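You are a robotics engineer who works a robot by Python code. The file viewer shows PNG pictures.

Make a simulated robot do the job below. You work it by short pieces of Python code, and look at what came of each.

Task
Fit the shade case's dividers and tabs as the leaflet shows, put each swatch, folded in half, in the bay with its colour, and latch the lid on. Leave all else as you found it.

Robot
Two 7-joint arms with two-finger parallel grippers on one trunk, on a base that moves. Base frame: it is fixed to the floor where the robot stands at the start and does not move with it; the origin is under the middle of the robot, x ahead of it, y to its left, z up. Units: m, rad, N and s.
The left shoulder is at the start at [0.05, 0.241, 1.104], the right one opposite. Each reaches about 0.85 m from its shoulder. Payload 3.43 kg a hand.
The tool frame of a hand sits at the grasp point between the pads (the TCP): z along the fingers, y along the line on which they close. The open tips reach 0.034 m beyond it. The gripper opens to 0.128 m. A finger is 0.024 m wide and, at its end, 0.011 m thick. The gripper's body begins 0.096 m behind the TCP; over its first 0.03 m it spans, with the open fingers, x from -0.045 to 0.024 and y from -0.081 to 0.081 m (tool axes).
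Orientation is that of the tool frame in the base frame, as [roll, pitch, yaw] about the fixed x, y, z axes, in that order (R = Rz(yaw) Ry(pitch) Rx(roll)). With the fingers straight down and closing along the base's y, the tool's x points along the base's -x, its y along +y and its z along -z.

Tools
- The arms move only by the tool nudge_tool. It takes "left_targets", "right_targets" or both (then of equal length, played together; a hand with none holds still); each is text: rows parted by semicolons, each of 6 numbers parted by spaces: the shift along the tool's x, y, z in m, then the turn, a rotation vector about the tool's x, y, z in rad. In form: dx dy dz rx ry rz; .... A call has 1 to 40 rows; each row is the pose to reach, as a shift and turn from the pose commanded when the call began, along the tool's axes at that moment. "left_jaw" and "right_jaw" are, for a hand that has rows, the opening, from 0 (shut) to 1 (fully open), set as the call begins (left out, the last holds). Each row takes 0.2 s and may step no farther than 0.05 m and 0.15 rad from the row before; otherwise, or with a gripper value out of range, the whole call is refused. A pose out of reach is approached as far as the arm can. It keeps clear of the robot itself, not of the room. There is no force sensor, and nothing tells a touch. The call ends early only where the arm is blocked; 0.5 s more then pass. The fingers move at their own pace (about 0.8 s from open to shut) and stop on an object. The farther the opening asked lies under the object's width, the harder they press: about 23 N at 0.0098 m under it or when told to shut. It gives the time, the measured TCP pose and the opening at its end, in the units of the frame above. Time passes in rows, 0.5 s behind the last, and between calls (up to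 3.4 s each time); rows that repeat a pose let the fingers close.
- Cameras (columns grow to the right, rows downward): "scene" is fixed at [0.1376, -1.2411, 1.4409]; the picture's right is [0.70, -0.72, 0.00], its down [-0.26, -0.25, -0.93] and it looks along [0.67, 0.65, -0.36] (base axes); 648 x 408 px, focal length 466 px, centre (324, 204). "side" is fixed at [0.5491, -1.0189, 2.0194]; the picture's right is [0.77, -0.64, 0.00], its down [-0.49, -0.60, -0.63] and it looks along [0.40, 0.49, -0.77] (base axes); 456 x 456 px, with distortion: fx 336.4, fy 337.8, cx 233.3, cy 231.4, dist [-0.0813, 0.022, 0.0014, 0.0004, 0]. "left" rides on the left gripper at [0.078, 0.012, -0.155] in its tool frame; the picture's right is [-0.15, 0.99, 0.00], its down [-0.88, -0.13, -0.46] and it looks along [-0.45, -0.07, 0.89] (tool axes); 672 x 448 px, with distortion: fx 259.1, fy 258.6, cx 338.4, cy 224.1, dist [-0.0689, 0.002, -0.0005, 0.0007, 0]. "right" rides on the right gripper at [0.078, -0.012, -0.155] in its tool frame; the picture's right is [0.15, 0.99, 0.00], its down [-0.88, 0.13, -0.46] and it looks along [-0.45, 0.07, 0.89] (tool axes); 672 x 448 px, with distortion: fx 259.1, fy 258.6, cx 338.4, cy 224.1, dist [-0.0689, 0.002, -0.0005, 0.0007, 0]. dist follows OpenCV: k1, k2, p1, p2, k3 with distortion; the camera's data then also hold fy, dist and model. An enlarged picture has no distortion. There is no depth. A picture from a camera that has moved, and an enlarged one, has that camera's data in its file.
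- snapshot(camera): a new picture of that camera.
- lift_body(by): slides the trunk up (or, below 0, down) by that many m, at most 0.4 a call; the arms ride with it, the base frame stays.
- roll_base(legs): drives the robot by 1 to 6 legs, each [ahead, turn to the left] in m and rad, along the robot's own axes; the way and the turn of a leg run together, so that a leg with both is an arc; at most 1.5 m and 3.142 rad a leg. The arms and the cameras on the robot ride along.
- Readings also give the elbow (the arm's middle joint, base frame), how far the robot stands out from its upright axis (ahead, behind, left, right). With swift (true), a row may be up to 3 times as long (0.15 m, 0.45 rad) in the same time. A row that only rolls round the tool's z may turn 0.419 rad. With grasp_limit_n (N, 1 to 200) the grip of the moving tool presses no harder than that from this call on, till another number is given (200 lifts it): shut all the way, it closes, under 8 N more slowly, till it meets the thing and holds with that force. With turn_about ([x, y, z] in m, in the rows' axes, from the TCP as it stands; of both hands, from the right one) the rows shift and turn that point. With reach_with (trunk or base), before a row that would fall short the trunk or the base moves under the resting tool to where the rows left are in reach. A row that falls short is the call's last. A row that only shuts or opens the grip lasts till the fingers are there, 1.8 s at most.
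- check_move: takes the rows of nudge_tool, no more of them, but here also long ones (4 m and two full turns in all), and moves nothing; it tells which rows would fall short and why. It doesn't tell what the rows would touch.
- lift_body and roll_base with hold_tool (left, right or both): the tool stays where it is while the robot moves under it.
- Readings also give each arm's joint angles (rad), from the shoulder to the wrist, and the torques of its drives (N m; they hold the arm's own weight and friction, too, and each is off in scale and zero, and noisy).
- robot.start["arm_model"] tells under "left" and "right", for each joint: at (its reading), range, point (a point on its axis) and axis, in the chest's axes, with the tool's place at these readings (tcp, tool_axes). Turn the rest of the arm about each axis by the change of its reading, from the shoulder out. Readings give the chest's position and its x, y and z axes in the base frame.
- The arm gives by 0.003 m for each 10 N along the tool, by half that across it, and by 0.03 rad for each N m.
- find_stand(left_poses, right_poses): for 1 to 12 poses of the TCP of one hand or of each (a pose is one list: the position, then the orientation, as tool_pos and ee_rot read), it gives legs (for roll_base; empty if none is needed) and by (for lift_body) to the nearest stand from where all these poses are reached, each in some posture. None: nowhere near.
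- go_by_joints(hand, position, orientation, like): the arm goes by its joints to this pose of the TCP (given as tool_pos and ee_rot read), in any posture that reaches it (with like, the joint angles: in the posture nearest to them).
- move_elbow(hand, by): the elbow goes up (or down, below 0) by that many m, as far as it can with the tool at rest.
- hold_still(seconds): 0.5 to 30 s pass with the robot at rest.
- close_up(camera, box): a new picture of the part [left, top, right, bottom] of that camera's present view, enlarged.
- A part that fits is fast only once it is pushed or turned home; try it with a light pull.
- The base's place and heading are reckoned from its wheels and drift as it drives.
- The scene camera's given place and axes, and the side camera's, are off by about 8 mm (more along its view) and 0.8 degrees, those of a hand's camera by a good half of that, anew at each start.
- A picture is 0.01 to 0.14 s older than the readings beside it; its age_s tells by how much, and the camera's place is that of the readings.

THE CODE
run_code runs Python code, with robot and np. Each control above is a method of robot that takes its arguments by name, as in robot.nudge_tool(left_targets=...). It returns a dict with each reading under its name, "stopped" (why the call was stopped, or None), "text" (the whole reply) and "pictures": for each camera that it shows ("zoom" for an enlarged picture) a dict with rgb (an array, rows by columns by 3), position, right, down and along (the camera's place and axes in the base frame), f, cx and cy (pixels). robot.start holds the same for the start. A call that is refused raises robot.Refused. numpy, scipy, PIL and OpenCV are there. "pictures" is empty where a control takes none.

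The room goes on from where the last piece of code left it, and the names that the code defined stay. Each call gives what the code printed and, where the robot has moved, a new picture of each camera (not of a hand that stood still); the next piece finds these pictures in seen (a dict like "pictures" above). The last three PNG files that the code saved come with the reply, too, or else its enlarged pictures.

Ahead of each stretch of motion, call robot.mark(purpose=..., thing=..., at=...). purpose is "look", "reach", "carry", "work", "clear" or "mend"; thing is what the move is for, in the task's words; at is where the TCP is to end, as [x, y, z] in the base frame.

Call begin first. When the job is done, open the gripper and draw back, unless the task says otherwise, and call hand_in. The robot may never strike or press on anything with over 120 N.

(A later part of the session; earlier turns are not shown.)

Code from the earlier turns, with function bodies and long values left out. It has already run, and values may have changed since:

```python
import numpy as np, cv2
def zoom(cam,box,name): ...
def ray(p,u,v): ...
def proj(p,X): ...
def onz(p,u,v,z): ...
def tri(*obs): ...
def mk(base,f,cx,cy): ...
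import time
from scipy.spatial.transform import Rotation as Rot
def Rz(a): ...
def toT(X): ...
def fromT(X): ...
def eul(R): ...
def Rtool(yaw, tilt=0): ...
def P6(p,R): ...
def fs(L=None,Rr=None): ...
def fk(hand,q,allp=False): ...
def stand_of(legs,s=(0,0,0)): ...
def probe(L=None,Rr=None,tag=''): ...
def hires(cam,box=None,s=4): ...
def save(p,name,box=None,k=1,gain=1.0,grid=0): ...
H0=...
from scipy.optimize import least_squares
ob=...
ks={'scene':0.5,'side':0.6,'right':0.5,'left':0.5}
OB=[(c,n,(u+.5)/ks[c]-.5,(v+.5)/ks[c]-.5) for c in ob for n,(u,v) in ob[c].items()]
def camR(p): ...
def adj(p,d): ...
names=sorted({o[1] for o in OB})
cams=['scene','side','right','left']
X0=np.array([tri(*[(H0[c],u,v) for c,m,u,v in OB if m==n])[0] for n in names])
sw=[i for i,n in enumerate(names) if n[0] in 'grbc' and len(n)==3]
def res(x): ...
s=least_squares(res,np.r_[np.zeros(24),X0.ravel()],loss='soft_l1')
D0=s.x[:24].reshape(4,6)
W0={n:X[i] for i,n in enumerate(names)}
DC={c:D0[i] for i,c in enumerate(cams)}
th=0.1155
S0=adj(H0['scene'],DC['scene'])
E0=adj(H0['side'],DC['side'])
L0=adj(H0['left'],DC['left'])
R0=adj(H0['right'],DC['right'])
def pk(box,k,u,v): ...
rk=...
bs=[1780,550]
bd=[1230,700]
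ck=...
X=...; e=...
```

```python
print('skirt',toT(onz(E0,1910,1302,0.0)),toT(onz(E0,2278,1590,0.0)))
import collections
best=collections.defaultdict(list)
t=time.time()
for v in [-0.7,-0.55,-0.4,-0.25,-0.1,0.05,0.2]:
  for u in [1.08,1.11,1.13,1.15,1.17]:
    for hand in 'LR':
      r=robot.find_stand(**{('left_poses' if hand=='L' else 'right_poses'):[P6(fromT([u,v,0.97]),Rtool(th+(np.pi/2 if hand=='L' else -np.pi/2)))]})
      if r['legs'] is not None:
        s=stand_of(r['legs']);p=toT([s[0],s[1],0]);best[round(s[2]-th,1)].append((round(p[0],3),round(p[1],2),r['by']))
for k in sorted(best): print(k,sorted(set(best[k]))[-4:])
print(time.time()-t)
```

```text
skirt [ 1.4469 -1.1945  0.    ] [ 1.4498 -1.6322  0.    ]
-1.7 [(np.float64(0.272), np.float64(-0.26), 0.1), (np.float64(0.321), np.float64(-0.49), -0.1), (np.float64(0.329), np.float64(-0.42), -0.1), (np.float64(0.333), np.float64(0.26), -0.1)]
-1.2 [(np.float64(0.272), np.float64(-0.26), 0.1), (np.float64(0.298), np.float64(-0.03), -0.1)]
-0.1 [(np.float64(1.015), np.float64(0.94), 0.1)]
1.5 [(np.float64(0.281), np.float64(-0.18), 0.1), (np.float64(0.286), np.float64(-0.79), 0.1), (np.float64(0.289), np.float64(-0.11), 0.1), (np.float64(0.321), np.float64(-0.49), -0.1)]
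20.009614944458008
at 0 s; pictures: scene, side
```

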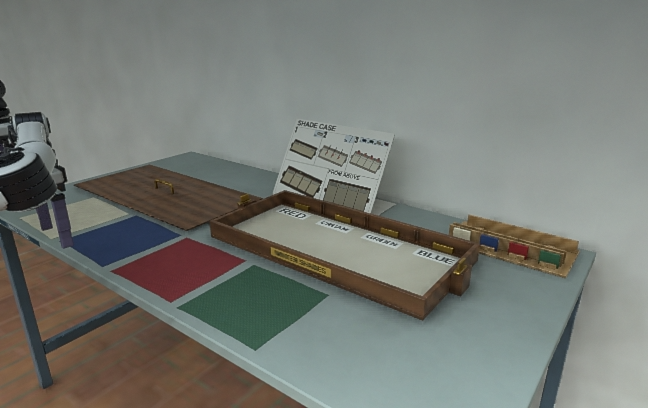

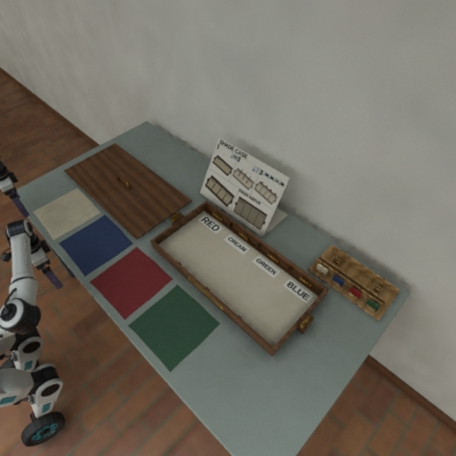

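```python
def T4(R,p):
    M=np.eye(4);M[:3,:3]=R;M[:3,3]=p;return M
G=T4(Rz(-th),[0,0,0])   # reported base frame -> table frame
last=robot.start
def brief(r):
    for k in ['stopped','time_s','left_tool_pos','left_ee_rot','left_finger_gap','left_joint angles','left_elbow','right_tool_pos','right_ee_rot','right_finger_gap','right_joint angles','right_elbow','robot x, y, heading','chest position','stands out']:
        if k in r: print(k,r[k])
def baseT(r=None):
    r=r or last;x,y,h=r['robot x, y, heading'];p=G@[x,y,0,1];return np.array([p[0],p[1],h+np.arctan2(G[1,0],G[0,0])])
a=-(np.pi/2-th)
robot.mark(purpose='reach',thing='dividers in the rack',at=[float(x) for x in fromT([0.56,-1.05,1.02])])
last=robot.roll_base(legs=[[0.25*abs(a),a],[0.35,0]])
print(last['text']);print(baseT())
```

```text
time_s: 6.1
left_tool_pos: [0.6658, -0.9862, 1.0194]
left_ee_rot: [-3.141, 0.0, 1.678]
left_finger_gap: 0.1282
left_joint angles: [1.655, 1.002, -1.196, 1.649, -1.484, 2.009, -2.464]
left_joint torques: [9.73, -1.23, 5.19, -1.18, -0.02, -0.23, -0.05]
left_elbow: [0.798, -0.7492, 1.1261]
right_tool_pos: [0.2643, -1.0096, 0.9781]
right_ee_rot: [-3.141, 0.0, 1.675]
right_finger_gap: 0.1279
right_joint angles: [1.831, 0.396, -1.546, 1.667, -1.319, 1.67, -1.855]
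right_joint torques: [13.62, 0.9, 5.74, -1.8, 0.05, 0.13, 0.02]
right_elbow: [-0.0253, -0.9383, 1.181]
trunk travel left (down, up): [-0.275, 0.126]
robot x, y, heading: [0.2839, -0.5685, -1.464]
stands out: [0.503, 0.28, 0.561, 0.398]
chest position: [0.2807, -0.5702, 1.1045]
chest axes: [[0.1056, -0.9944, -0.0002], [0.9944, 0.1056, 0.0], [0.0, -0.0002, 1.0]]
cut short: leg 1
[ 0.2165 -0.5974 -1.5795]
at 6 s; pictures: scene, right, left, side
```

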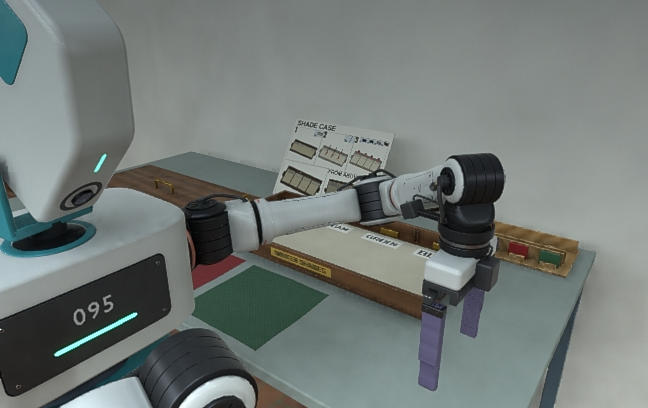

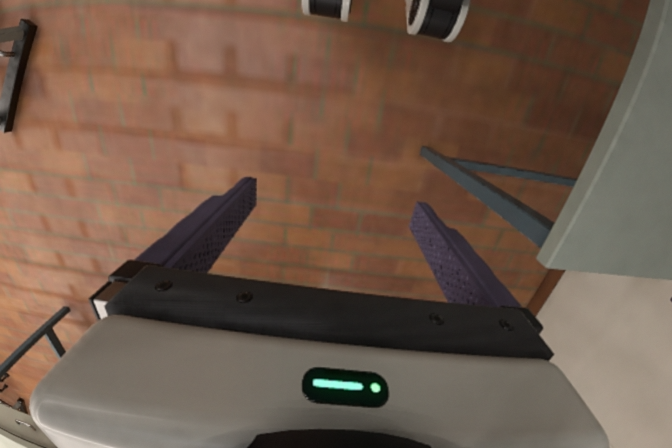

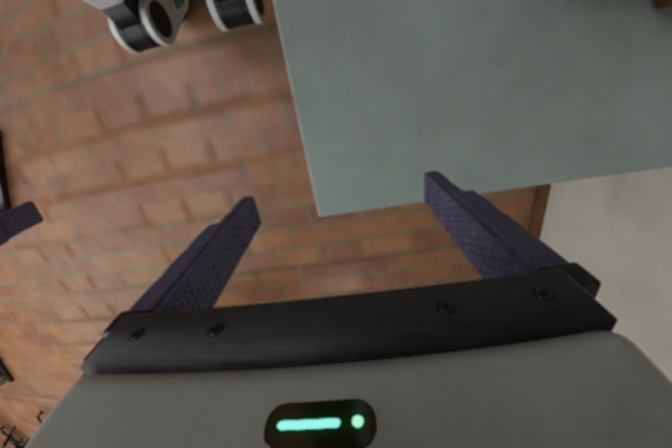

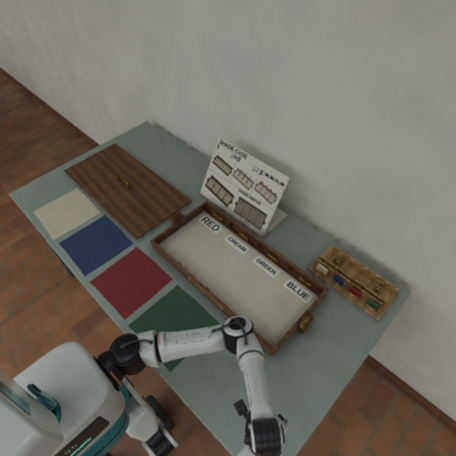

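```python
def camT(p,cam=None,Gm=None):
    """picture with mount correction, in the table frame"""
    cam=cam or p['cam'];q=adj(p,DC[cam])
    M=T4(Rz(-th),[0,0,0]) if cam in('scene','side') else (G if Gm is None else Gm)
    q['position']=M[:3,:3]@q['position']+M[:3,3]
    for k in('right','down','along'): q[k]=M[:3,:3]@q[k]
    return q
ZT=0.8165
pl=camT(seen['left'],'left');pr=camT(seen['right'],'right')
for uv in [(319,216),(276,0),(670,168),(548,185)]: print('L',onz(pl,*uv,ZT))
for uv in [(552,268),(670,278)]: print('R',onz(pr,*uv,ZT))
for uv in [(423,150),(30,20),(10,130),(68,310)]: print('floor',onz(pr,*uv,0))
z=zoom('left',[250,150,400,250],'a.png');zl=camT(z,'left')
z=zoom('scene',[380,230,530,400],'b.png');zs=camT(z,'scene')
```

```text
L [ 0.504  -1.1456  0.8165]
L [ 0.5055 -0.877   0.8165]
L [ 1.0663 -1.1462  0.8165]
L [ 0.8496 -1.1472  0.8165]
R [ 0.5136 -1.1446  0.8165]
R [ 0.7871 -1.1396  0.8165]
floor [ 0.533  -1.1146  0.    ]
floor [-1.1686 -0.7724  0.    ]
floor [-1.4154 -1.2455  0.    ]
floor [-1.4925 -2.4256  0.    ]
a.png (448, 672, 3) {'position': array([ 0.6684, -0.9085,  1.1749]), 'right': array([ 0.9992, -0.04  ,  0.0008]), 'down': array([-0.0359, -0.8895,  0.4555]), 'along': array([-0.0175, -0.4551, -0.8902]), 'f': 1143.9, 'cx': 397.0, 'cy': 332.1, 'age_s': 0.024}
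b.png (408, 648, 3) {'position': array([ 0.1376, -1.2411,  1.4409]), 'right': array([ 0.698 , -0.7161,  0.    ]), 'down': array([-0.2561, -0.2497, -0.9338]), 'along': array([ 0.6687,  0.6518, -0.3577]), 'f': 1118.8, 'cx': 9.6, 'cy': -62.4, 'age_s': 0.128}
at 6 s; pictures: a.png, b.png
```

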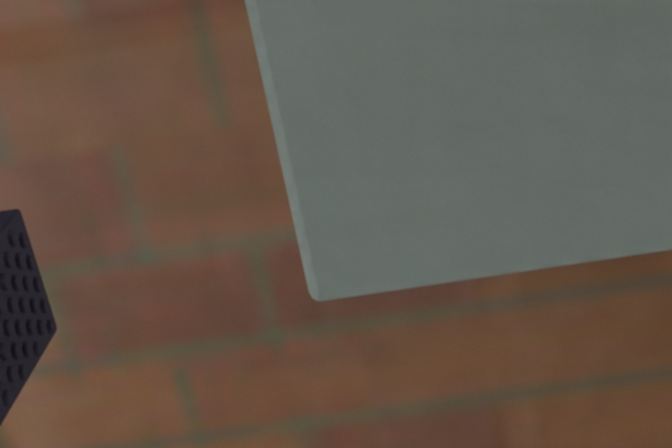

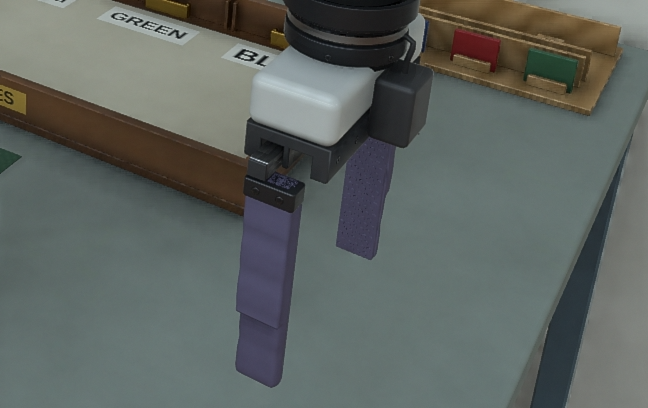

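```python
robot.mark(purpose='reach',thing='dividers in the rack',at=[float(x) for x in fromT([1.355,-1.03,1.02])])
last=robot.roll_base(legs=[[0.524,0],[0.25*1.5795,1.5795],[0.44,0]])
print(last['text']);print(baseT())
```

```text
time_s: 15.9
left_tool_pos: [1.0257, -1.1933, 1.0201]
left_ee_rot: [-3.14, 0.0, 2.663]
left_finger_gap: 0.1282
left_joint angles: [1.653, 1.002, -1.196, 1.649, -1.484, 2.009, -2.464]
left_joint torques: [10.06, -1.41, 5.07, -1.2, 0.02, -0.21, -0.02]
left_elbow: [0.8993, -0.9529, 1.1299]
right_tool_pos: [0.8248, -1.5394, 0.9774]
right_ee_rot: [-3.141, 0.001, 2.662]
right_finger_gap: 0.1279
right_joint angles: [1.831, 0.396, -1.546, 1.665, -1.319, 1.67, -1.855]
right_joint torques: [13.67, 0.2, 5.64, -1.82, 0.16, 0.13, 0.06]
right_elbow: [0.6052, -1.7406, 1.1822]
trunk travel left (down, up): [-0.275, 0.126]
robot x, y, heading: [0.467, -1.2836, -0.481]
stands out: [0.503, 0.28, 0.561, 0.398]
chest position: [0.4661, -1.2838, 1.1043]
chest axes: [[0.8876, -0.4605, 0.0], [0.4605, 0.8876, 0.0], [0.0, 0.0, 1.0]]
stopped in leg 2: the robot was blocked (the scanner: something stands in the base's way); the commanded pose is now the measured one
[ 0.316  -1.3289 -0.5965]
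at 16 s; pictures: scene, right, left, side
```

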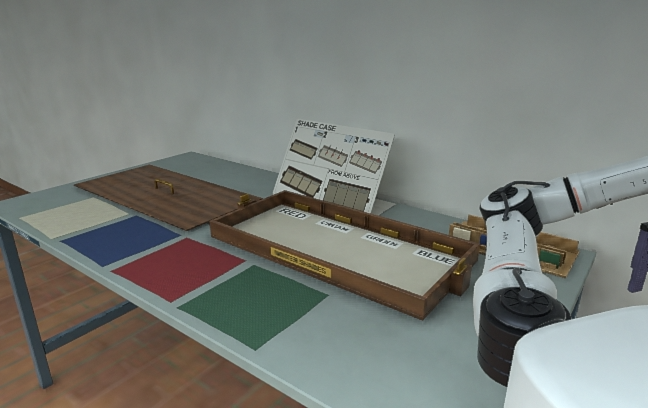

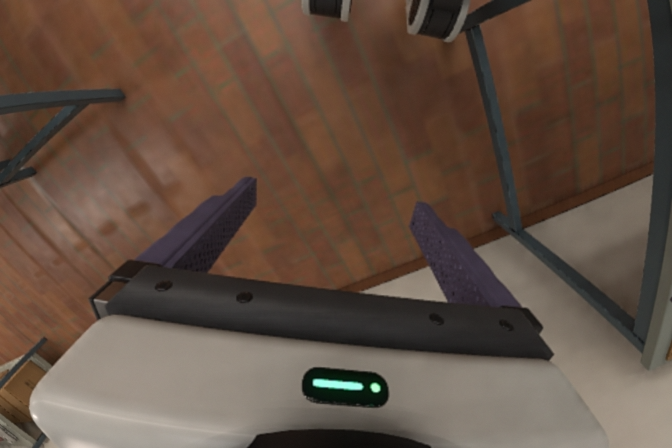

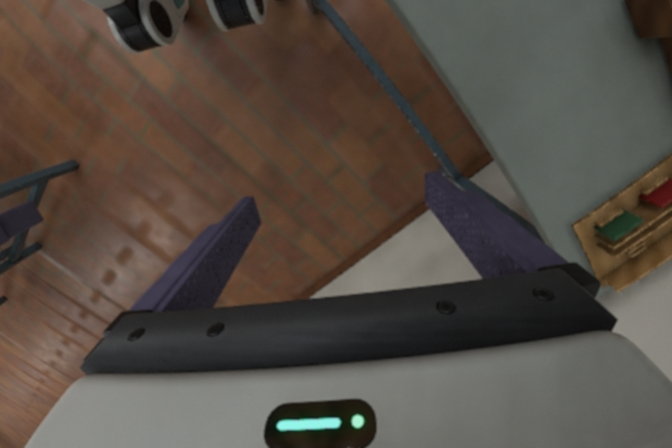

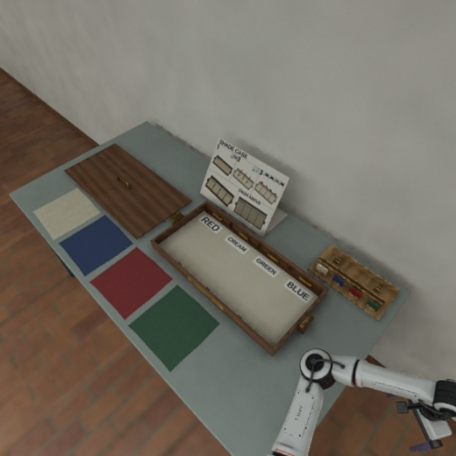

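```python
pl=camT(seen['left'],'left');pr=camT(seen['right'],'right')
for uv in [(122,95),(33,173),(468,22),(497,217)]: print('floor R',onz(pr,*uv,0))
for uv in [(77,165),(316,6)]: print('floor L',onz(pl,*uv,0))
for uv in [(390,0),(480,140),(573,226),(611,293)]: print('table L',onz(pl,*uv,ZT if uv[0]<500 else 0.825))
def fromG(p): return (np.linalg.inv(G)@np.r_[p,1])[:3]
def PT(p,R): return P6(fromG(p),G[:3,:3].T@R)
def probeT(L=None,Rr=None,tag=''):
    kw={}
    if L: kw['left_poses']=[PT(*x) for x in L]
    if Rr: kw['right_poses']=[PT(*x) for x in Rr]
    r=robot.find_stand(**kw)
    if r['legs'] is not None:
        s=stand_of(r['legs'],baseT());print(tag,np.round(s,3),r['by'],r['legs'])
    else: print(tag,None)
for v in [-0.72,-0.65,-0.6,-0.55,-0.5]:
  for u in [0.9,0.99,1.05]:
    probeT([([u,v,0.92],Rtool(np.pi))],None,f'{u} {v}')
probeT([([0.99,-0.72,0.92],Rtool(np.pi)),([1.357,-0.95,0.9],Rtool(np.pi/2))],None,'3+C')
probeT([([0.99,-0.55,0.92],Rtool(np.pi)),([1.357,-0.95,0.9],Rtool(np.pi/2))],None,'2+C')
```

```text
floor R [ 0.1565 -2.3911  0.    ]
floor R [ 0.1703 -3.0994  0.    ]
floor R [ 0.5392 -1.0429  0.    ]
floor R [ 1.3947 -1.1046  0.    ]
floor L [ 0.1638 -2.394   0.    ]
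floor L [ 0.5488 -1.1145  0.    ]
table L [ 0.7933 -1.1478  0.8165]
table L [ 0.9946 -1.1508  0.8165]
table L [ 1.2118 -1.0996  0.825 ]
table L [ 1.4245 -1.0847  0.825 ]
0.9 -0.72 [ 0.236 -0.912 -0.596] 0.0 [[0.0, -0.785], [-0.4243, 0.0], [0.0, 0.785]]
0.99 -0.72 [ 0.278 -0.85  -1.12 ] 0.0 [[0.0, -0.895], [-0.4802, 0.0], [0.0, 0.372]]
1.05 -0.72 [ 0.877 -1.438 -0.073] 0.0 [[0.0, 0.405], [0.5712, 0.0], [0.0, 0.119]]
0.9 -0.65 [ 0.278 -0.85  -0.596] 0.0 [[0.0, -0.895], [-0.4802, 0.0], [0.0, 0.895]]
0.99 -0.65 [ 0.278 -0.85  -0.858] 0.0 [[0.0, -0.895], [-0.4802, 0.0], [0.0, 0.634]]
1.05 -0.65 [ 0.278 -0.85  -1.12 ] 0.0 [[0.0, -0.895], [-0.4802, 0.0], [0.0, 0.372]]
0.9 -0.6 [ 0.278 -0.85  -0.596] 0.0 [[0.0, -0.895], [-0.4802, 0.0], [0.0, 0.895]]
0.99 -0.6 [ 0.278 -0.85  -0.858] 0.0 [[0.0, -0.895], [-0.4802, 0.0], [0.0, 0.634]]
1.05 -0.6 [ 0.301 -0.684 -1.12 ] -0.1 [[0.0, -0.951], [-0.6452, 0.0], [0.0, 0.428]]
0.9 -0.55 [ 0.278 -0.85  -0.596] 0.0 [[0.0, -0.895], [-0.4802, 0.0], [0.0, 0.895]]
0.99 -0.55 [ 0.301 -0.684 -1.12 ] -0.1 [[0.0, -0.951], [-0.6452, 0.0], [0.0, 0.428]]
1.05 -0.55 [ 0.301 -0.684 -1.12 ] -0.1 [[0.0, -0.951], [-0.6452, 0.0], [0.0, 0.428]]
0.9 -0.5 [ 0.278 -0.85  -0.596] 0.0 [[0.0, -0.895], [-0.4802, 0.0], [0.0, 0.895]]
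0.99 -0.5 [ 0.301 -0.684 -1.12 ] -0.1 [[0.0, -0.951], [-0.6452, 0.0], [0.0, 0.428]]
1.05 -0.5 [ 0.301 -0.684 -1.12 ] -0.1 [[0.0, -0.951], [-0.6452, 0.0], [0.0, 0.428]]
3+C [ 0.877 -1.438 -0.073] 0.0 [[0.0, 0.405], [0.5712, 0.0], [0.0, 0.119]]
2+C None
at 16 s; pictures: scene, side
```

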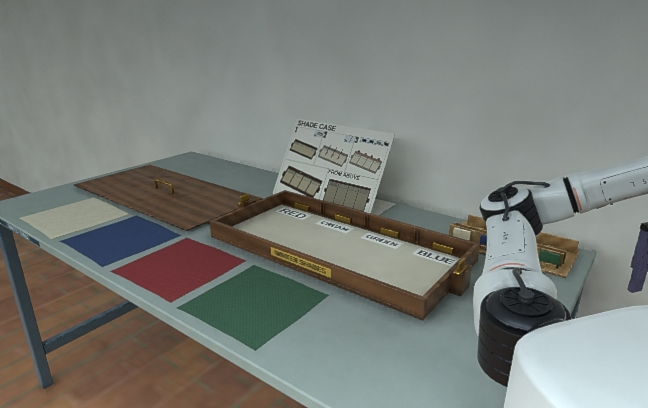

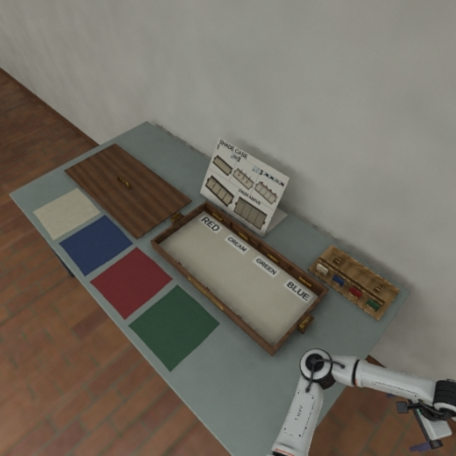

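```python
robot.mark(purpose='reach',thing='dividers in the rack',at=[float(x) for x in fromT([1.26,-1.02,1.02])])
legs=[[0,-0.2535],[0.33*0.85,0.85],[0.207,0],[0.105,0.175]]
print(stand_of(legs,baseT()))
last=robot.roll_base(legs=legs)
print(last['text']);print(baseT())
```

```text
(np.float64(0.8753495376301411), np.float64(-1.4319078809888865), np.float64(0.17499999999999988))
time_s: 21.6
left_tool_pos: [1.3669, -0.8639, 1.0197]
left_ee_rot: [-3.14, 0.0, -2.843]
left_finger_gap: 0.1282
left_joint angles: [1.653, 1.0, -1.194, 1.649, -1.485, 2.011, -2.464]
left_joint torques: [9.7, -0.96, 4.9, -1.36, -0.02, -0.27, -0.08]
left_elbow: [1.1075, -0.7819, 1.1258]
right_tool_pos: [1.4655, -1.2511, 0.9784]
right_ee_rot: [-3.141, -0.002, -2.845]
right_finger_gap: 0.1279
right_joint angles: [1.829, 0.394, -1.545, 1.667, -1.319, 1.672, -1.854]
right_joint torques: [13.76, 0.73, 5.45, -1.38, 0.02, 0.1, -0.1]
right_elbow: [1.449, -1.5486, 1.1782]
trunk travel left (down, up): [-0.275, 0.126]
robot x, y, heading: [1.029, -1.3175, 0.298]
stands out: [0.504, 0.28, 0.561, 0.398]
chest position: [1.0301, -1.3193, 1.1041]
chest axes: [[0.956, 0.2932, -0.0003], [-0.2932, 0.956, -0.0001], [0.0003, 0.0002, 1.0]]
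[ 0.8703 -1.4273  0.1825]
at 22 s; pictures: scene, right, left, side
```

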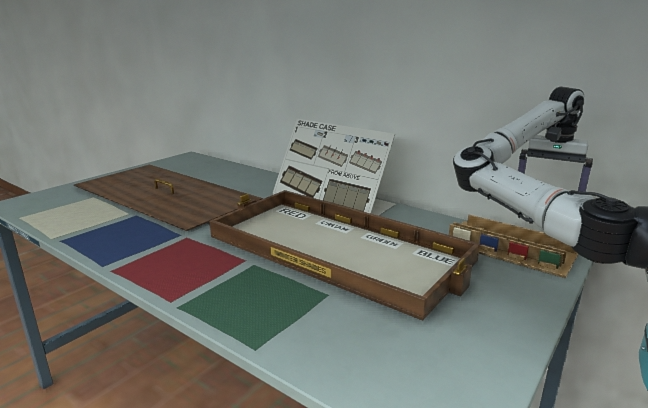

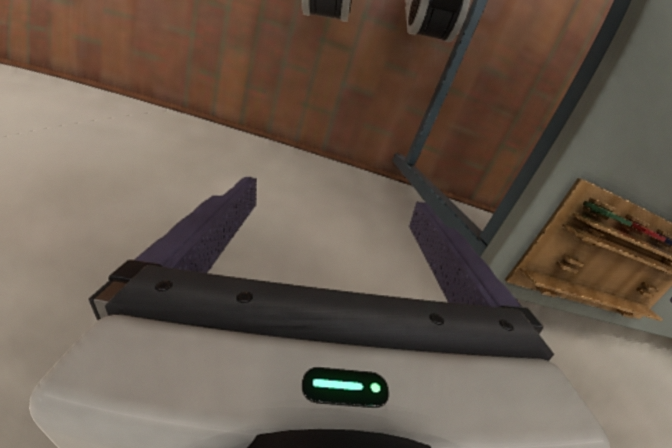

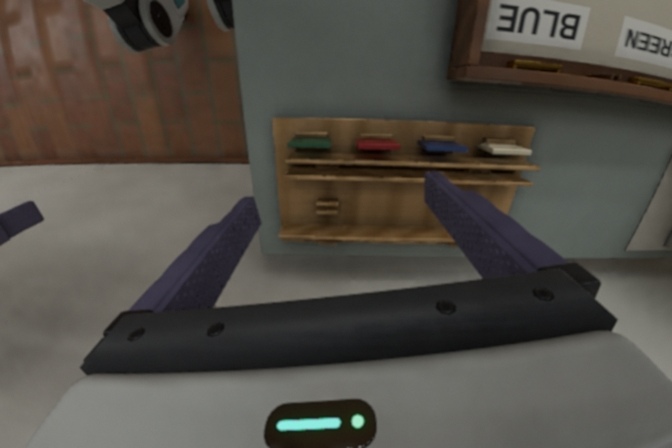

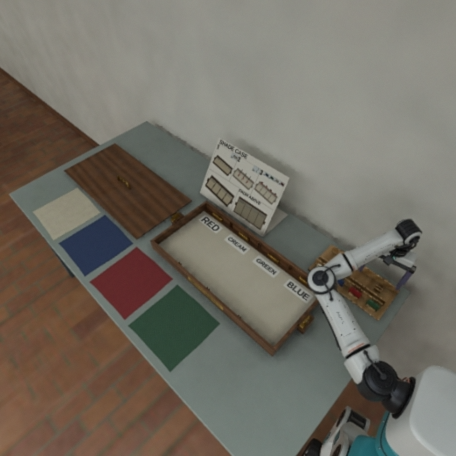

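```python
PICS={}
def grab(name,cam,box,s=4):
    p=hires(cam,box,s);p['stand']=STAND;p['state']=last;PICS[name]=p
    print(name,p['rgb'].shape);return p
STAND='R1'
t=time.time()
p=grab('L1','left',[250,0,672,270],4);save(p,'a.png',k=0.7,gain=1.4,grid=100)
p=grab('R1','right',[490,160,672,340],4);save(p,'b.png',k=1,gain=1.5,grid=100)
print(time.time()-t)
```

```text
L1 (1458, 2200, 3)
R1 (928, 983, 3)
18.752744913101196
at 22 s; pictures: a.png, b.png
```

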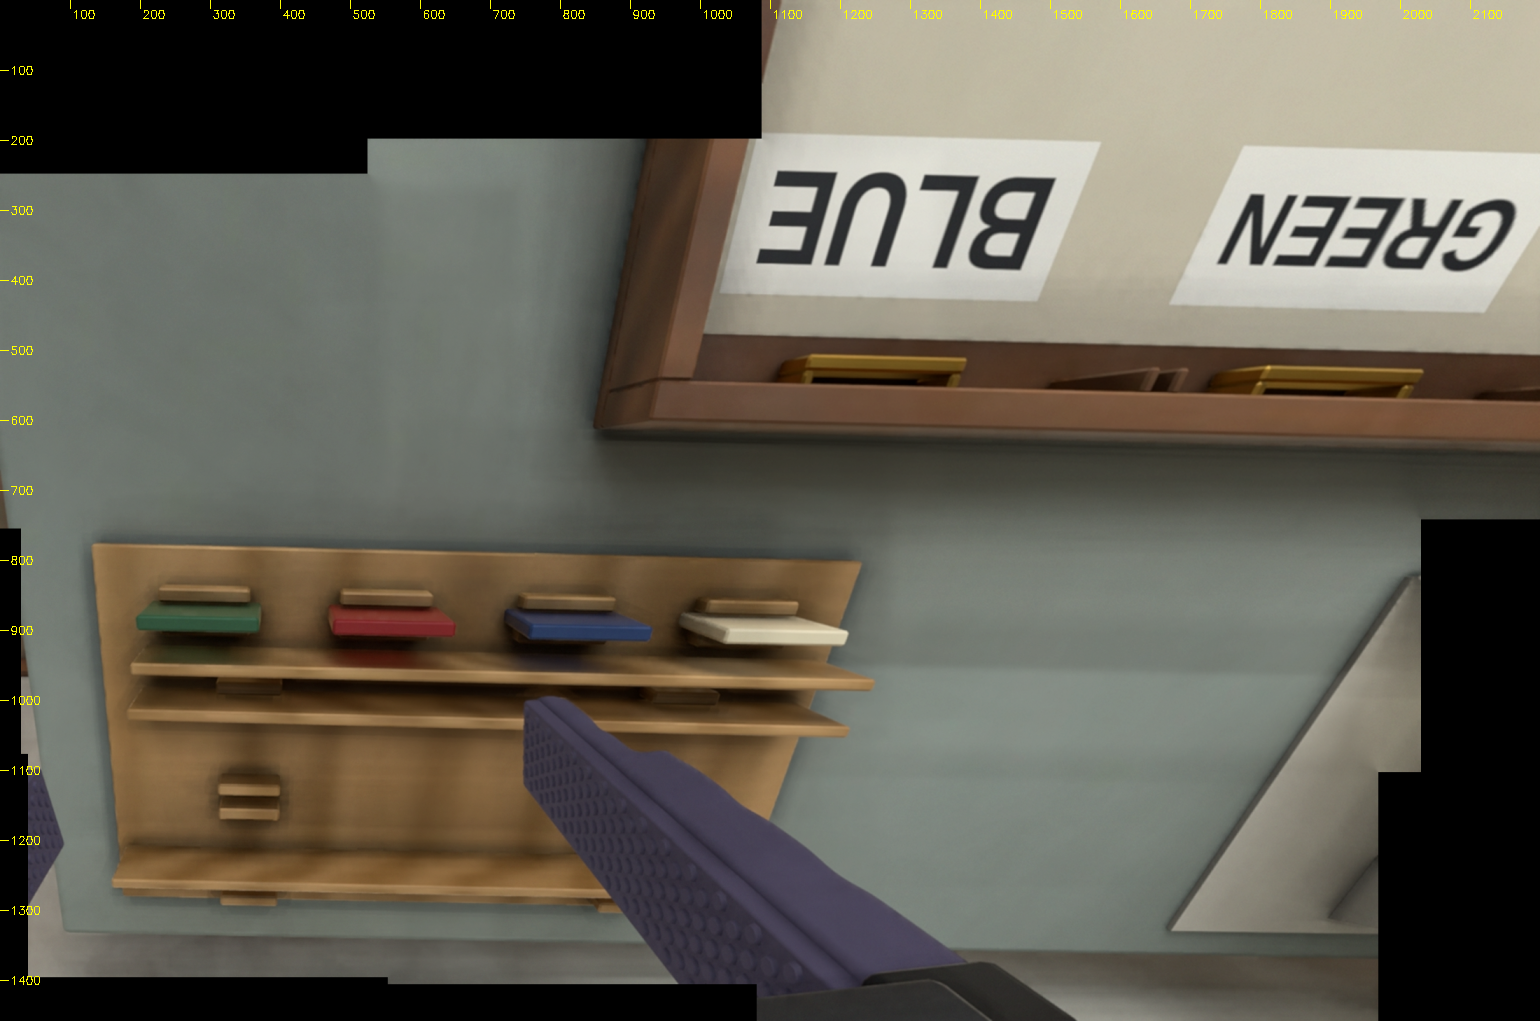

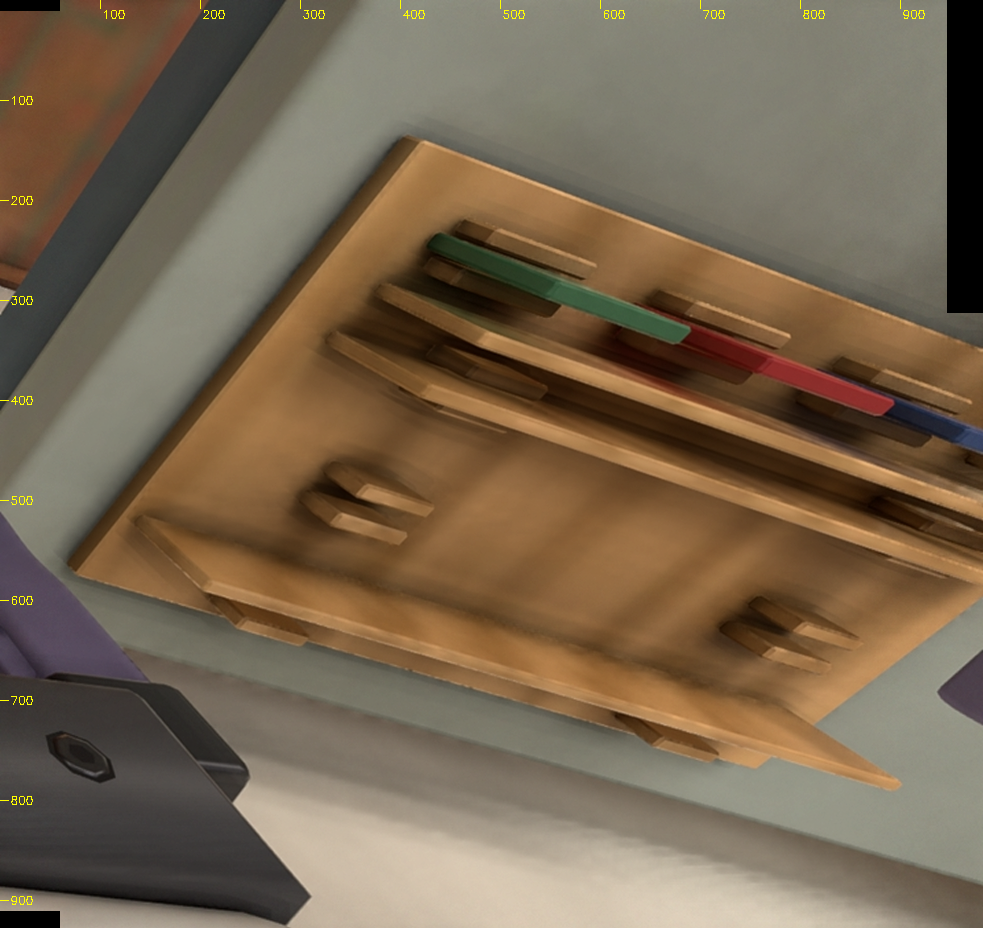

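```python
for c in H0: H0[c]['stand']='S0';PICS['0'+c]=H0[c]
OBS=[('0'+c,n,u,v,2.0) for c,n,u,v in OB if n not in('d3L','d3R','rkFR','kBR')]
def addobs(pic,d,box=(0,0),k=1,sig=1.5):
    global OBS
    OBS=[o for o in OBS if not(o[0]==pic and o[1] in d)]
    for n,(u,v) in d.items(): OBS.append((pic,n,*pk(box,k,u,v),sig/k))
addobs('0scene',{n:a for n,(a,b) in rk.items()},[2220,540],1.6,2.5);addobs('0side',{n:b for n,(a,b) in rk.items()},[1590,690],2,3)
addobs('0scene',{n:a for n,(a,b) in ck.items()},[1780,550],2,2.5);addobs('0side',{n:b for n,(a,b) in ck.items()},[1230,700],2,2.5)
addobs('L1',{'BLUE lab FL':(1101,142),'BLUE lab BL':(1038,301),'GREEN FR':(1244,146),'GREEN BR':(1169,304),'GREEN BL':(1485,312),'rack FR':(93,545),'tBR':(64,931),'A L':(874,685),'A R':(132,668),'B L':(848,731),'B R':(129,714),'C R':(114,883),
 'green R':(137,623),'green L':(261,625),'red R':(334,627),'red L':(455,630),'blue R':(531,632),'blue L':(651,634),'cream R':(727,636),'cream L':(848,638),'outer BR':(654,418),'inner BR':(693,380),'rib3 R top':(1151,378),'rib3 L top':(1180,378)},k=0.7)
addobs('R1',{'rack FR':(424,141),'A R':(482,339),'B R':(424,391),'C R':(207,586),'C L':(897,787),'green R':(552,286),'green L':(687,334),'red L':(890,408)},sig=3)
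G0=T4(Rz(-th),[0,0,0])
SD6={'S0':np.zeros(6)};SC0={'S0':np.zeros(3),'R1':baseT()}
PN={};LM={}
def Gof(st,d=None):
    d=SD6[st] if d is None else d;c=np.array([SC0[st][0],SC0[st][1],0.9]);R=Rot.from_rotvec(d[3:]).as_matrix()
    return T4(R,c+d[:3]-R@c)@G0
def picT(p,dc,Gm,pn=None):
    q=adj(p,dc);M=G0 if p['cam'] in('scene','side') else Gm
    pos=M[:3,:3]@q['position']+M[:3,3];R=M[:3,:3]@np.stack([q['right'],q['down'],q['along']],1)
    if pn is not None:
        tcp=pos+R[:,2]*0.17;Q=Rot.from_rotvec(pn[3:]).as_matrix();pos=tcp+Q@(pos-tcp)+pn[:3];R=Q@R
    q['position']=pos;q['right'],q['down'],q['along']=R.T
    return q
def PT_(name):
    p=PICS[name];return picT(p,DC[p['cam']],Gof(p['stand']),PN.get(name))
from scipy.sparse import lil_matrix
LEVEL=[([n for n in names if n[0] in 'grbc' and len(n)==3],0.002),(['kFL','kBL','kFR','outer BR','inner BR','inner FR'],0.001),(['lFL','lBL','lBR','lFR'],0.001),(['tBL','tBR'],0.001),(['pTL','pTR'],0.001),(['A L','A R','B L','B R','C L','C R'],0.0005),
 ([c+' '+e for c in('green','red','blue','cream') for e in 'LR'],0.0005),(['BLUE lab FL','BLUE lab BL','GREEN FR','GREEN BR','GREEN BL','GREEN FL'],0.0002)]
EXTRA=[]
def BA(verbose=True):
    global G
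    lm=sorted({o[1] for o in OBS});pics=sorted({o[0] for o in OBS});hp=[p for p in pics if PICS[p]['cam'] in('left','right')]
    sts=sorted({PICS[p]['stand'] for p in hp}-{'S0'})
    for s_ in sts: SD6.setdefault(s_,np.zeros(6))
    for n in lm:
        if n not in LM:
            oo=[(PT_(o[0]),o[2],o[3]) for o in OBS if o[1]==n]
            LM[n]=tri(*oo)[0] if len(oo)>1 else onz(*oo[0],0.85)
    iS=24;iP=iS+6*len(sts);iX=iP+6*len(hp);li={n:i for i,n in enumerate(lm)}
    x0=np.r_[np.concatenate([DC[c] for c in cams]),np.concatenate([SD6[s_] for s_ in sts]),np.concatenate([PN.get(p,np.zeros(6)) for p in hp]),np.concatenate([LM[n] for n in lm])]
    grp={p:[o for o in OBS if o[0]==p] for p in pics}
    arr={p:(np.array([li[o[1]] for o in g]),np.array([o[2:4] for o in g]),np.array([o[4] for o in g])) for p,g in grp.items()}
    lite={p:{k:v for k,v in PICS[p].items() if k not in('rgb','state')} for p in pics}
    def f(x):
        X=x[iX:].reshape(-1,3);r=[]
        for p in pics:
            P=lite[p];c=cams.index(P['cam']);st=P['stand']
            Gm=Gof(st,x[iS+6*sts.index(st):][:6]) if st in sts else G0
            q=picT(P,x[6*c:6*c+6],Gm,x[iP+6*hp.index(p):][:6] if p in hp else None)
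            I,uv,sg=arr[p];r.append(((proj(q,X[I])-uv)/sg[:,None]).ravel())
        for i in range(4):
            k=1 if i<2 else 0.55
            r+= [x[6*i:6*i+3]/(k*np.array([0.005,0.005,0.008])),x[6*i+3:6*i+6]/(k*0.009)]
        r.append((x[iS:iP].reshape(-1,6)/[0.05,0.05,0.0005,0.0005,0.0005,0.05]).ravel())
        r.append((x[iP:iX].reshape(-1,6)/[0.0005,0.0005,0.0005,0.0015,0.0015,0.0015]).ravel())
        for g,sg in LEVEL:
            z=X[[li[n] for n in g if n in li],2]
            if len(z): r.append((z-z.mean())/sg)
        for e in EXTRA: r.append(np.atleast_1d(e(lambda n:X[li[n]])))
        r.append((X-x0[iX:].reshape(-1,3)).ravel()/0.5)
        return np.concatenate(r)
    s=least_squares(f,x0,loss='soft_l1',f_scale=2,x_scale=0.001,max_nfev=25);x=s.x
    for i,c in enumerate(cams): DC[c]=x[6*i:6*i+6].copy()
    for i,s_ in enumerate(sts): SD6[s_]=x[iS+6*i:][:6].copy()
    for i,p in enumerate(hp): PN[p]=x[iP+6*i:][:6].copy()
    for n in lm: LM[n]=x[iX+3*li[n]:][:3].copy()
    if STAND in SD6: G=Gof(STAND)
    k=0;bad=[]
    for p in pics:
        for o in grp[p]:
            e=s.fun[k:k+2];k+=2
            if np.linalg.norm(e)>2.8: bad.append((p,o[1],np.round(e,1)))
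    if verbose:
        print('rms',np.sqrt(np.mean(s.fun[:k]**2)),'bad',bad)
        for c in cams: print(c,DC[c])
        for s_ in sts: print(s_,SD6[s_])
        for p in hp[-8:]: print('pn',p,PN[p])
t=time.time();BA();print(time.time()-t)
for n in LM:
    if ' ' in n: print(n,LM[n])
print(baseT())
```

```text
rms 0.3898893398848092 bad []
scene [-0.0015 -0.0001  0.0105 -0.0129  0.0105  0.0026]
side [ 0.0008 -0.0009 -0.0165 -0.0006 -0.0013 -0.0024]
right [ 0.0007 -0.0014 -0.0042  0.0038  0.0008 -0.0044]
left [-0.0005  0.0009  0.0077 -0.0024 -0.0009 -0.0018]
R1 [-0.0118 -0.0058 -0.     -0.0001  0.     -0.0132]
pn 0left [ 0.0002  0.     -0.     -0.     -0.0005 -0.0001]
pn 0right [-0.0002 -0.      0.      0.0002  0.0002  0.001 ]
pn L1 [-0.0001 -0.0001 -0.     -0.0002  0.0003  0.0002]
pn R1 [ 0.0001  0.0001  0.     -0.0003 -0.     -0.0006]
7.989356517791748
A L [ 1.2524 -0.7742  0.8627]
A R [ 1.2533 -1.089   0.8626]
B L [ 1.273  -0.7775  0.8627]
B R [ 1.2731 -1.0917  0.8625]
BLUE lab BL [ 1.1137 -0.7431  0.8293]
BLUE lab FL [ 1.0687 -0.7436  0.8293]
C L [ 1.3574 -0.791   0.8628]
C R [ 1.3584 -1.1052  0.8628]
GREEN BL [ 1.1132 -0.572   0.8294]
GREEN BR [ 1.1136 -0.6929  0.8293]
GREEN FL [ 1.0685 -0.5725  0.8293]
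GREEN FR [ 1.0686 -0.6931  0.8293]
bar BR [ 1.     -0.9214  0.8829]
bar FL [ 0.9519 -0.9066  0.8817]
bar FR [ 0.9522 -0.9212  0.8818]
blue L [ 1.2333 -0.8754  0.8651]
blue R [ 1.2338 -0.9243  0.8652]
blue hold BR [ 1.1374 -0.8319  0.8286]
blue hold TL [ 1.1346 -0.774   0.847 ]
blue hold TR [ 1.1365 -0.832   0.8445]
blue post L [ 1.1406 -0.7765  0.8473]
blue post R [ 1.1411 -0.8313  0.8468]
cream L [ 1.2329 -0.7947  0.8652]
cream R [ 1.2335 -0.8441  0.8652]
g block L [ 1.2255 -1.0405  0.8371]
g block R [ 1.2259 -1.08    0.8377]
green L [ 1.2335 -1.0358  0.8651]
green R [ 1.2339 -1.0852  0.8651]
green hold TL [ 1.1335 -0.604   0.8466]
green hold TR [ 1.1343 -0.663   0.847 ]
hold2 back L [ 1.3292 -1.026   0.841 ]
hold2 back R [ 1.331  -1.0544  0.8407]
inner BR [ 1.1465 -0.8866  0.8724]
inner FR [ 0.8289 -0.8876  0.8725]
latch fin B [ 0.9963 -0.9139  0.9031]
latch fin F [ 0.9626 -0.9138  0.9031]
outer BR [ 1.158  -0.8975  0.8722]
post BR [ 1.0148 -0.9283  0.8786]
post FR [ 0.9607 -0.9281  0.879 ]
post FR bot [ 0.961  -0.9281  0.8193]
rack BL [ 1.3872 -0.7692  0.824 ]
rack BR [ 1.3843 -1.1099  0.8258]
rack FR [ 1.2084 -1.1096  0.8239]
red L [ 1.2334 -0.9558  0.8652]
red R [ 1.2337 -1.0047  0.8652]
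rib3 L bot [ 1.139  -0.7138  0.8297]
rib3 L top [ 1.1412 -0.7128  0.8658]
rib3 R bot [ 1.1398 -0.7231  0.8293]
rib3 R top [ 1.1416 -0.7225  0.8656]
[ 0.8584 -1.4332  0.1693]
at 22 s; pictures: none, as the robot has not moved
```

```python
TIP=0.034
def meas_rep(hand,r=None):
    r=r or last;return T4(Rot.from_euler('xyz',r[hand+'_ee_rot']).as_matrix(),r[hand+'_tool_pos'])
def meas(hand,r=None): return G@meas_rep(hand,r)
CMD={}
def resync(*hands):
    for h in hands or('left','right'): CMD[h]=meas_rep(h)
def cmd(hand): return G@CMD[hand]
def tipof(M): return M[:3,3]+TIP*M[:3,2]
def pose(tip,yaw,lean=0.0):
    """tip point, yaw (tool x = -(cos,sin)), lean of the fingers toward tool +x"""
    R=Rtool(yaw,-lean);return T4(R,np.array(tip,float)-TIP*R[:,2])
def shifted(M,d):
    N=M.copy();N[:3,3]+=d;return N
def dense(Ms,rad):
    """polyline of poses with rounded corners; returns a function of s in [0,n]"""
    n=len(Ms)-1;P=np.array([M[:3,3] for M in Ms]);Rs=[Rot.from_matrix(M[:3,:3]) for M in Ms]
    def lin(s):
        i=min(int(s),n-1);t=s-i;return P[i]+(P[i+1]-P[i])*t,Rs[i]*Rot.from_rotvec(t*(Rs[i].inv()*Rs[i+1]).as_rotvec())
    L=np.maximum(np.linalg.norm(np.diff(P,axis=0),axis=1),1e-6)
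    rad=np.broadcast_to(rad,(max(n-1,1),))
    def f(s):
        i=int(round(s))
        if 0<i<n and rad[i-1]>0:
            a=min(rad[i-1]/L[i-1],0.5);b=min(rad[i-1]/L[i],0.5)
            if i-a<s<i+b:
                t=0.5*(s-i+a)/a if s<i else 0.5+0.5*(s-i)/b
                p0,r0=lin(i-a+a*t);p1,r1=lin(i+b*t)
                return p0+(p1-p0)*t,r0*Rot.from_rotvec(t*(r0.inv()*r1).as_rotvec())
        return lin(s)
    return f,n
def plan(paths,v=0.04,w=0.13,rad=0.04,vend=None,ease=True):
    """paths: {hand:[poses in table frame]} of equal length; returns {hand:[poses]} one a row"""
    fs_={h:dense([cmd(h)]+list(p),rad) for h,p in paths.items()};n=list(fs_.values())[0][1]
    S=np.linspace(0,n,120*n+1);vs=np.broadcast_to(v,(n,));cost=np.zeros(len(S)-1)
    for h,(f,_) in fs_.items():
        q=[f(s) for s in S]
        dp=np.array([np.linalg.norm(q[i+1][0]-q[i][0]) for i in range(len(S)-1)]);dr=np.array([(q[i][1].inv()*q[i+1][1]).magnitude() for i in range(len(S)-1)])
        cost=np.maximum(cost,np.maximum(dp/vs[np.minimum(S[:-1].astype(int),n-1)],dr/w))
    C=np.r_[0,np.cumsum(cost+1e-9)];tot=C[-1]
    if ease and tot>2.2:
        m=int(np.ceil(tot-1.9));st=np.r_[0.35,0.7,np.ones(max(m,0)),0.6,0.25]
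    else: st=np.ones(max(1,int(np.ceil(tot))))
    c=np.cumsum(st)/st.sum()*tot;ss=np.interp(c,C,S);ss[-1]=n
    return {h:[T4(f(s)[1].as_matrix(),f(s)[0]) for s in ss] for h,(f,_) in fs_.items()}
def rowtext(h,Ms):
    I=np.linalg.inv(cmd(h));out=[]
    for M in Ms:
        D=I@M;out.append(' '.join('%.5f'%x for x in np.r_[D[:3,3],Rot.from_matrix(D[:3,:3]).as_rotvec()]))
    return '; '.join(out)
def report(hs):
    for h in hs:
        M=meas(h);C=cmd(h)
        print(h,'tip',tipof(M),'err',1000*(M[:3,3]-C[:3,3]),'rot',1000*Rot.from_matrix(M[:3,:3]@C[:3,:3].T).as_rotvec(),'gap',last[h+'_finger_gap'],'\n   q',last[h+'_joint angles'],'elbow',(G@np.r_[last[h+'_elbow'],1])[:3],'\n   tq',last[h+'_joint torques'])
LOG=[]
def run(rows,jaw=None,**kw):
    global last
    n=len(list(rows.values())[0]);assert n<=40,n
    a=dict(kw)
    for h,Ms in rows.items():
        a[h+'_targets']=rowtext(h,Ms)
        if jaw is not None:
            j=jaw.get(h) if isinstance(jaw,dict) else jaw
            if j is not None: a[h+'_jaw']=float(np.clip(j/0.128,0,1))
    last=robot.nudge_tool(**a);LOG.append(last)
    for h,Ms in rows.items(): CMD[h]=np.linalg.inv(G)@Ms[-1]
    extra=[l for l in last['text'].split('\n') if not l.startswith(('time_s','left_','right_','trunk','robot x','stands','chest'))]
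    print('rows',n,'t',last['time_s'],'stopped',last['stopped'],extra)
    report(rows)
    if last['stopped'] or any('measured one' in l for l in extra): resync(*rows);return False
    return True
def check(rows):
    r=robot.check_move(**{h+'_targets':rowtext(h,Ms) for h,Ms in rows.items()});print(len(list(rows.values())[0]),'rows:',r['text']);return r
def mark(purpose,thing,M):
    robot.mark(purpose=purpose,thing=thing,at=[round(float(x),4) for x in fromG(M[:3,3])])
def hold(h,n=1): return {k:[cmd(k)]*n for k in ([h] if isinstance(h,str) else h)}
resync()
LEAN=np.radians(20)
Bc=(LM['B L']+LM['B R'])/2;print(Bc)
gB=pose([Bc[0],Bc[1],0.8435],np.pi/2,LEAN)
preB=shifted(gB,[0,0,0.045])
rows=plan({'left':[shifted(gB,[0,0,0.10]),preB]})
check(rows);check({'left':[preB,gB,shifted(gB,[0,0,0.09]),pose([0.987,-0.717,0.93],np.pi,LEAN),pose([0.987,-0.717,0.848],np.pi,LEAN)]})
```

```text
[ 1.273  -0.9346  0.8626]
14 rows: every row is in reach
5 rows: every row is in reach
at 22 s; pictures: scene, side
```

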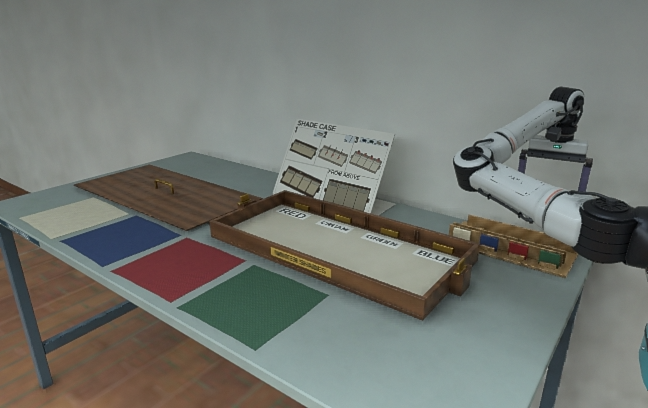

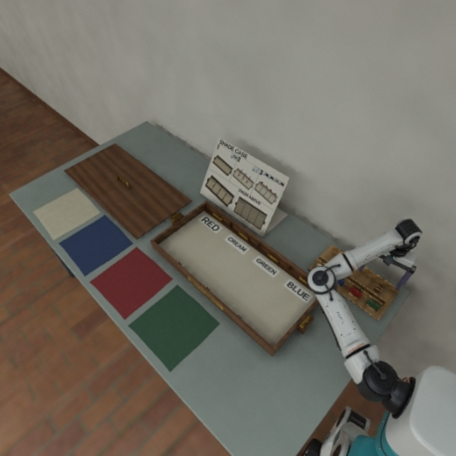

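```python
mark('reach','divider',gB)
run(rows,jaw=0.0095)
p=grab('L2','left',[230,0,450,290],5);save(p,'a.png',k=0.7,gain=1.4,grid=100)
```

```text
rows 14 t 24.6 stopped None ["left joints allow a turn about the tool's z of: [1.222, -4.712]"]
left tip [ 1.2713 -0.9338  0.8897] err [-1.695   0.7867  1.183 ] rot [ 0.9964  0.5943 -2.0599] gap 0.0087 
   q [1.6, 1.101, -1.485, 1.145, -1.258, 1.717, -1.655] elbow [ 0.9771 -0.8977  1.1118] 
   tq [9.74, -0.82, 5.08, -0.5, 0.44, -0.27, -0.04]
L2 (1545, 1244, 3)
at 25 s; pictures: scene, left, side, a.png
```

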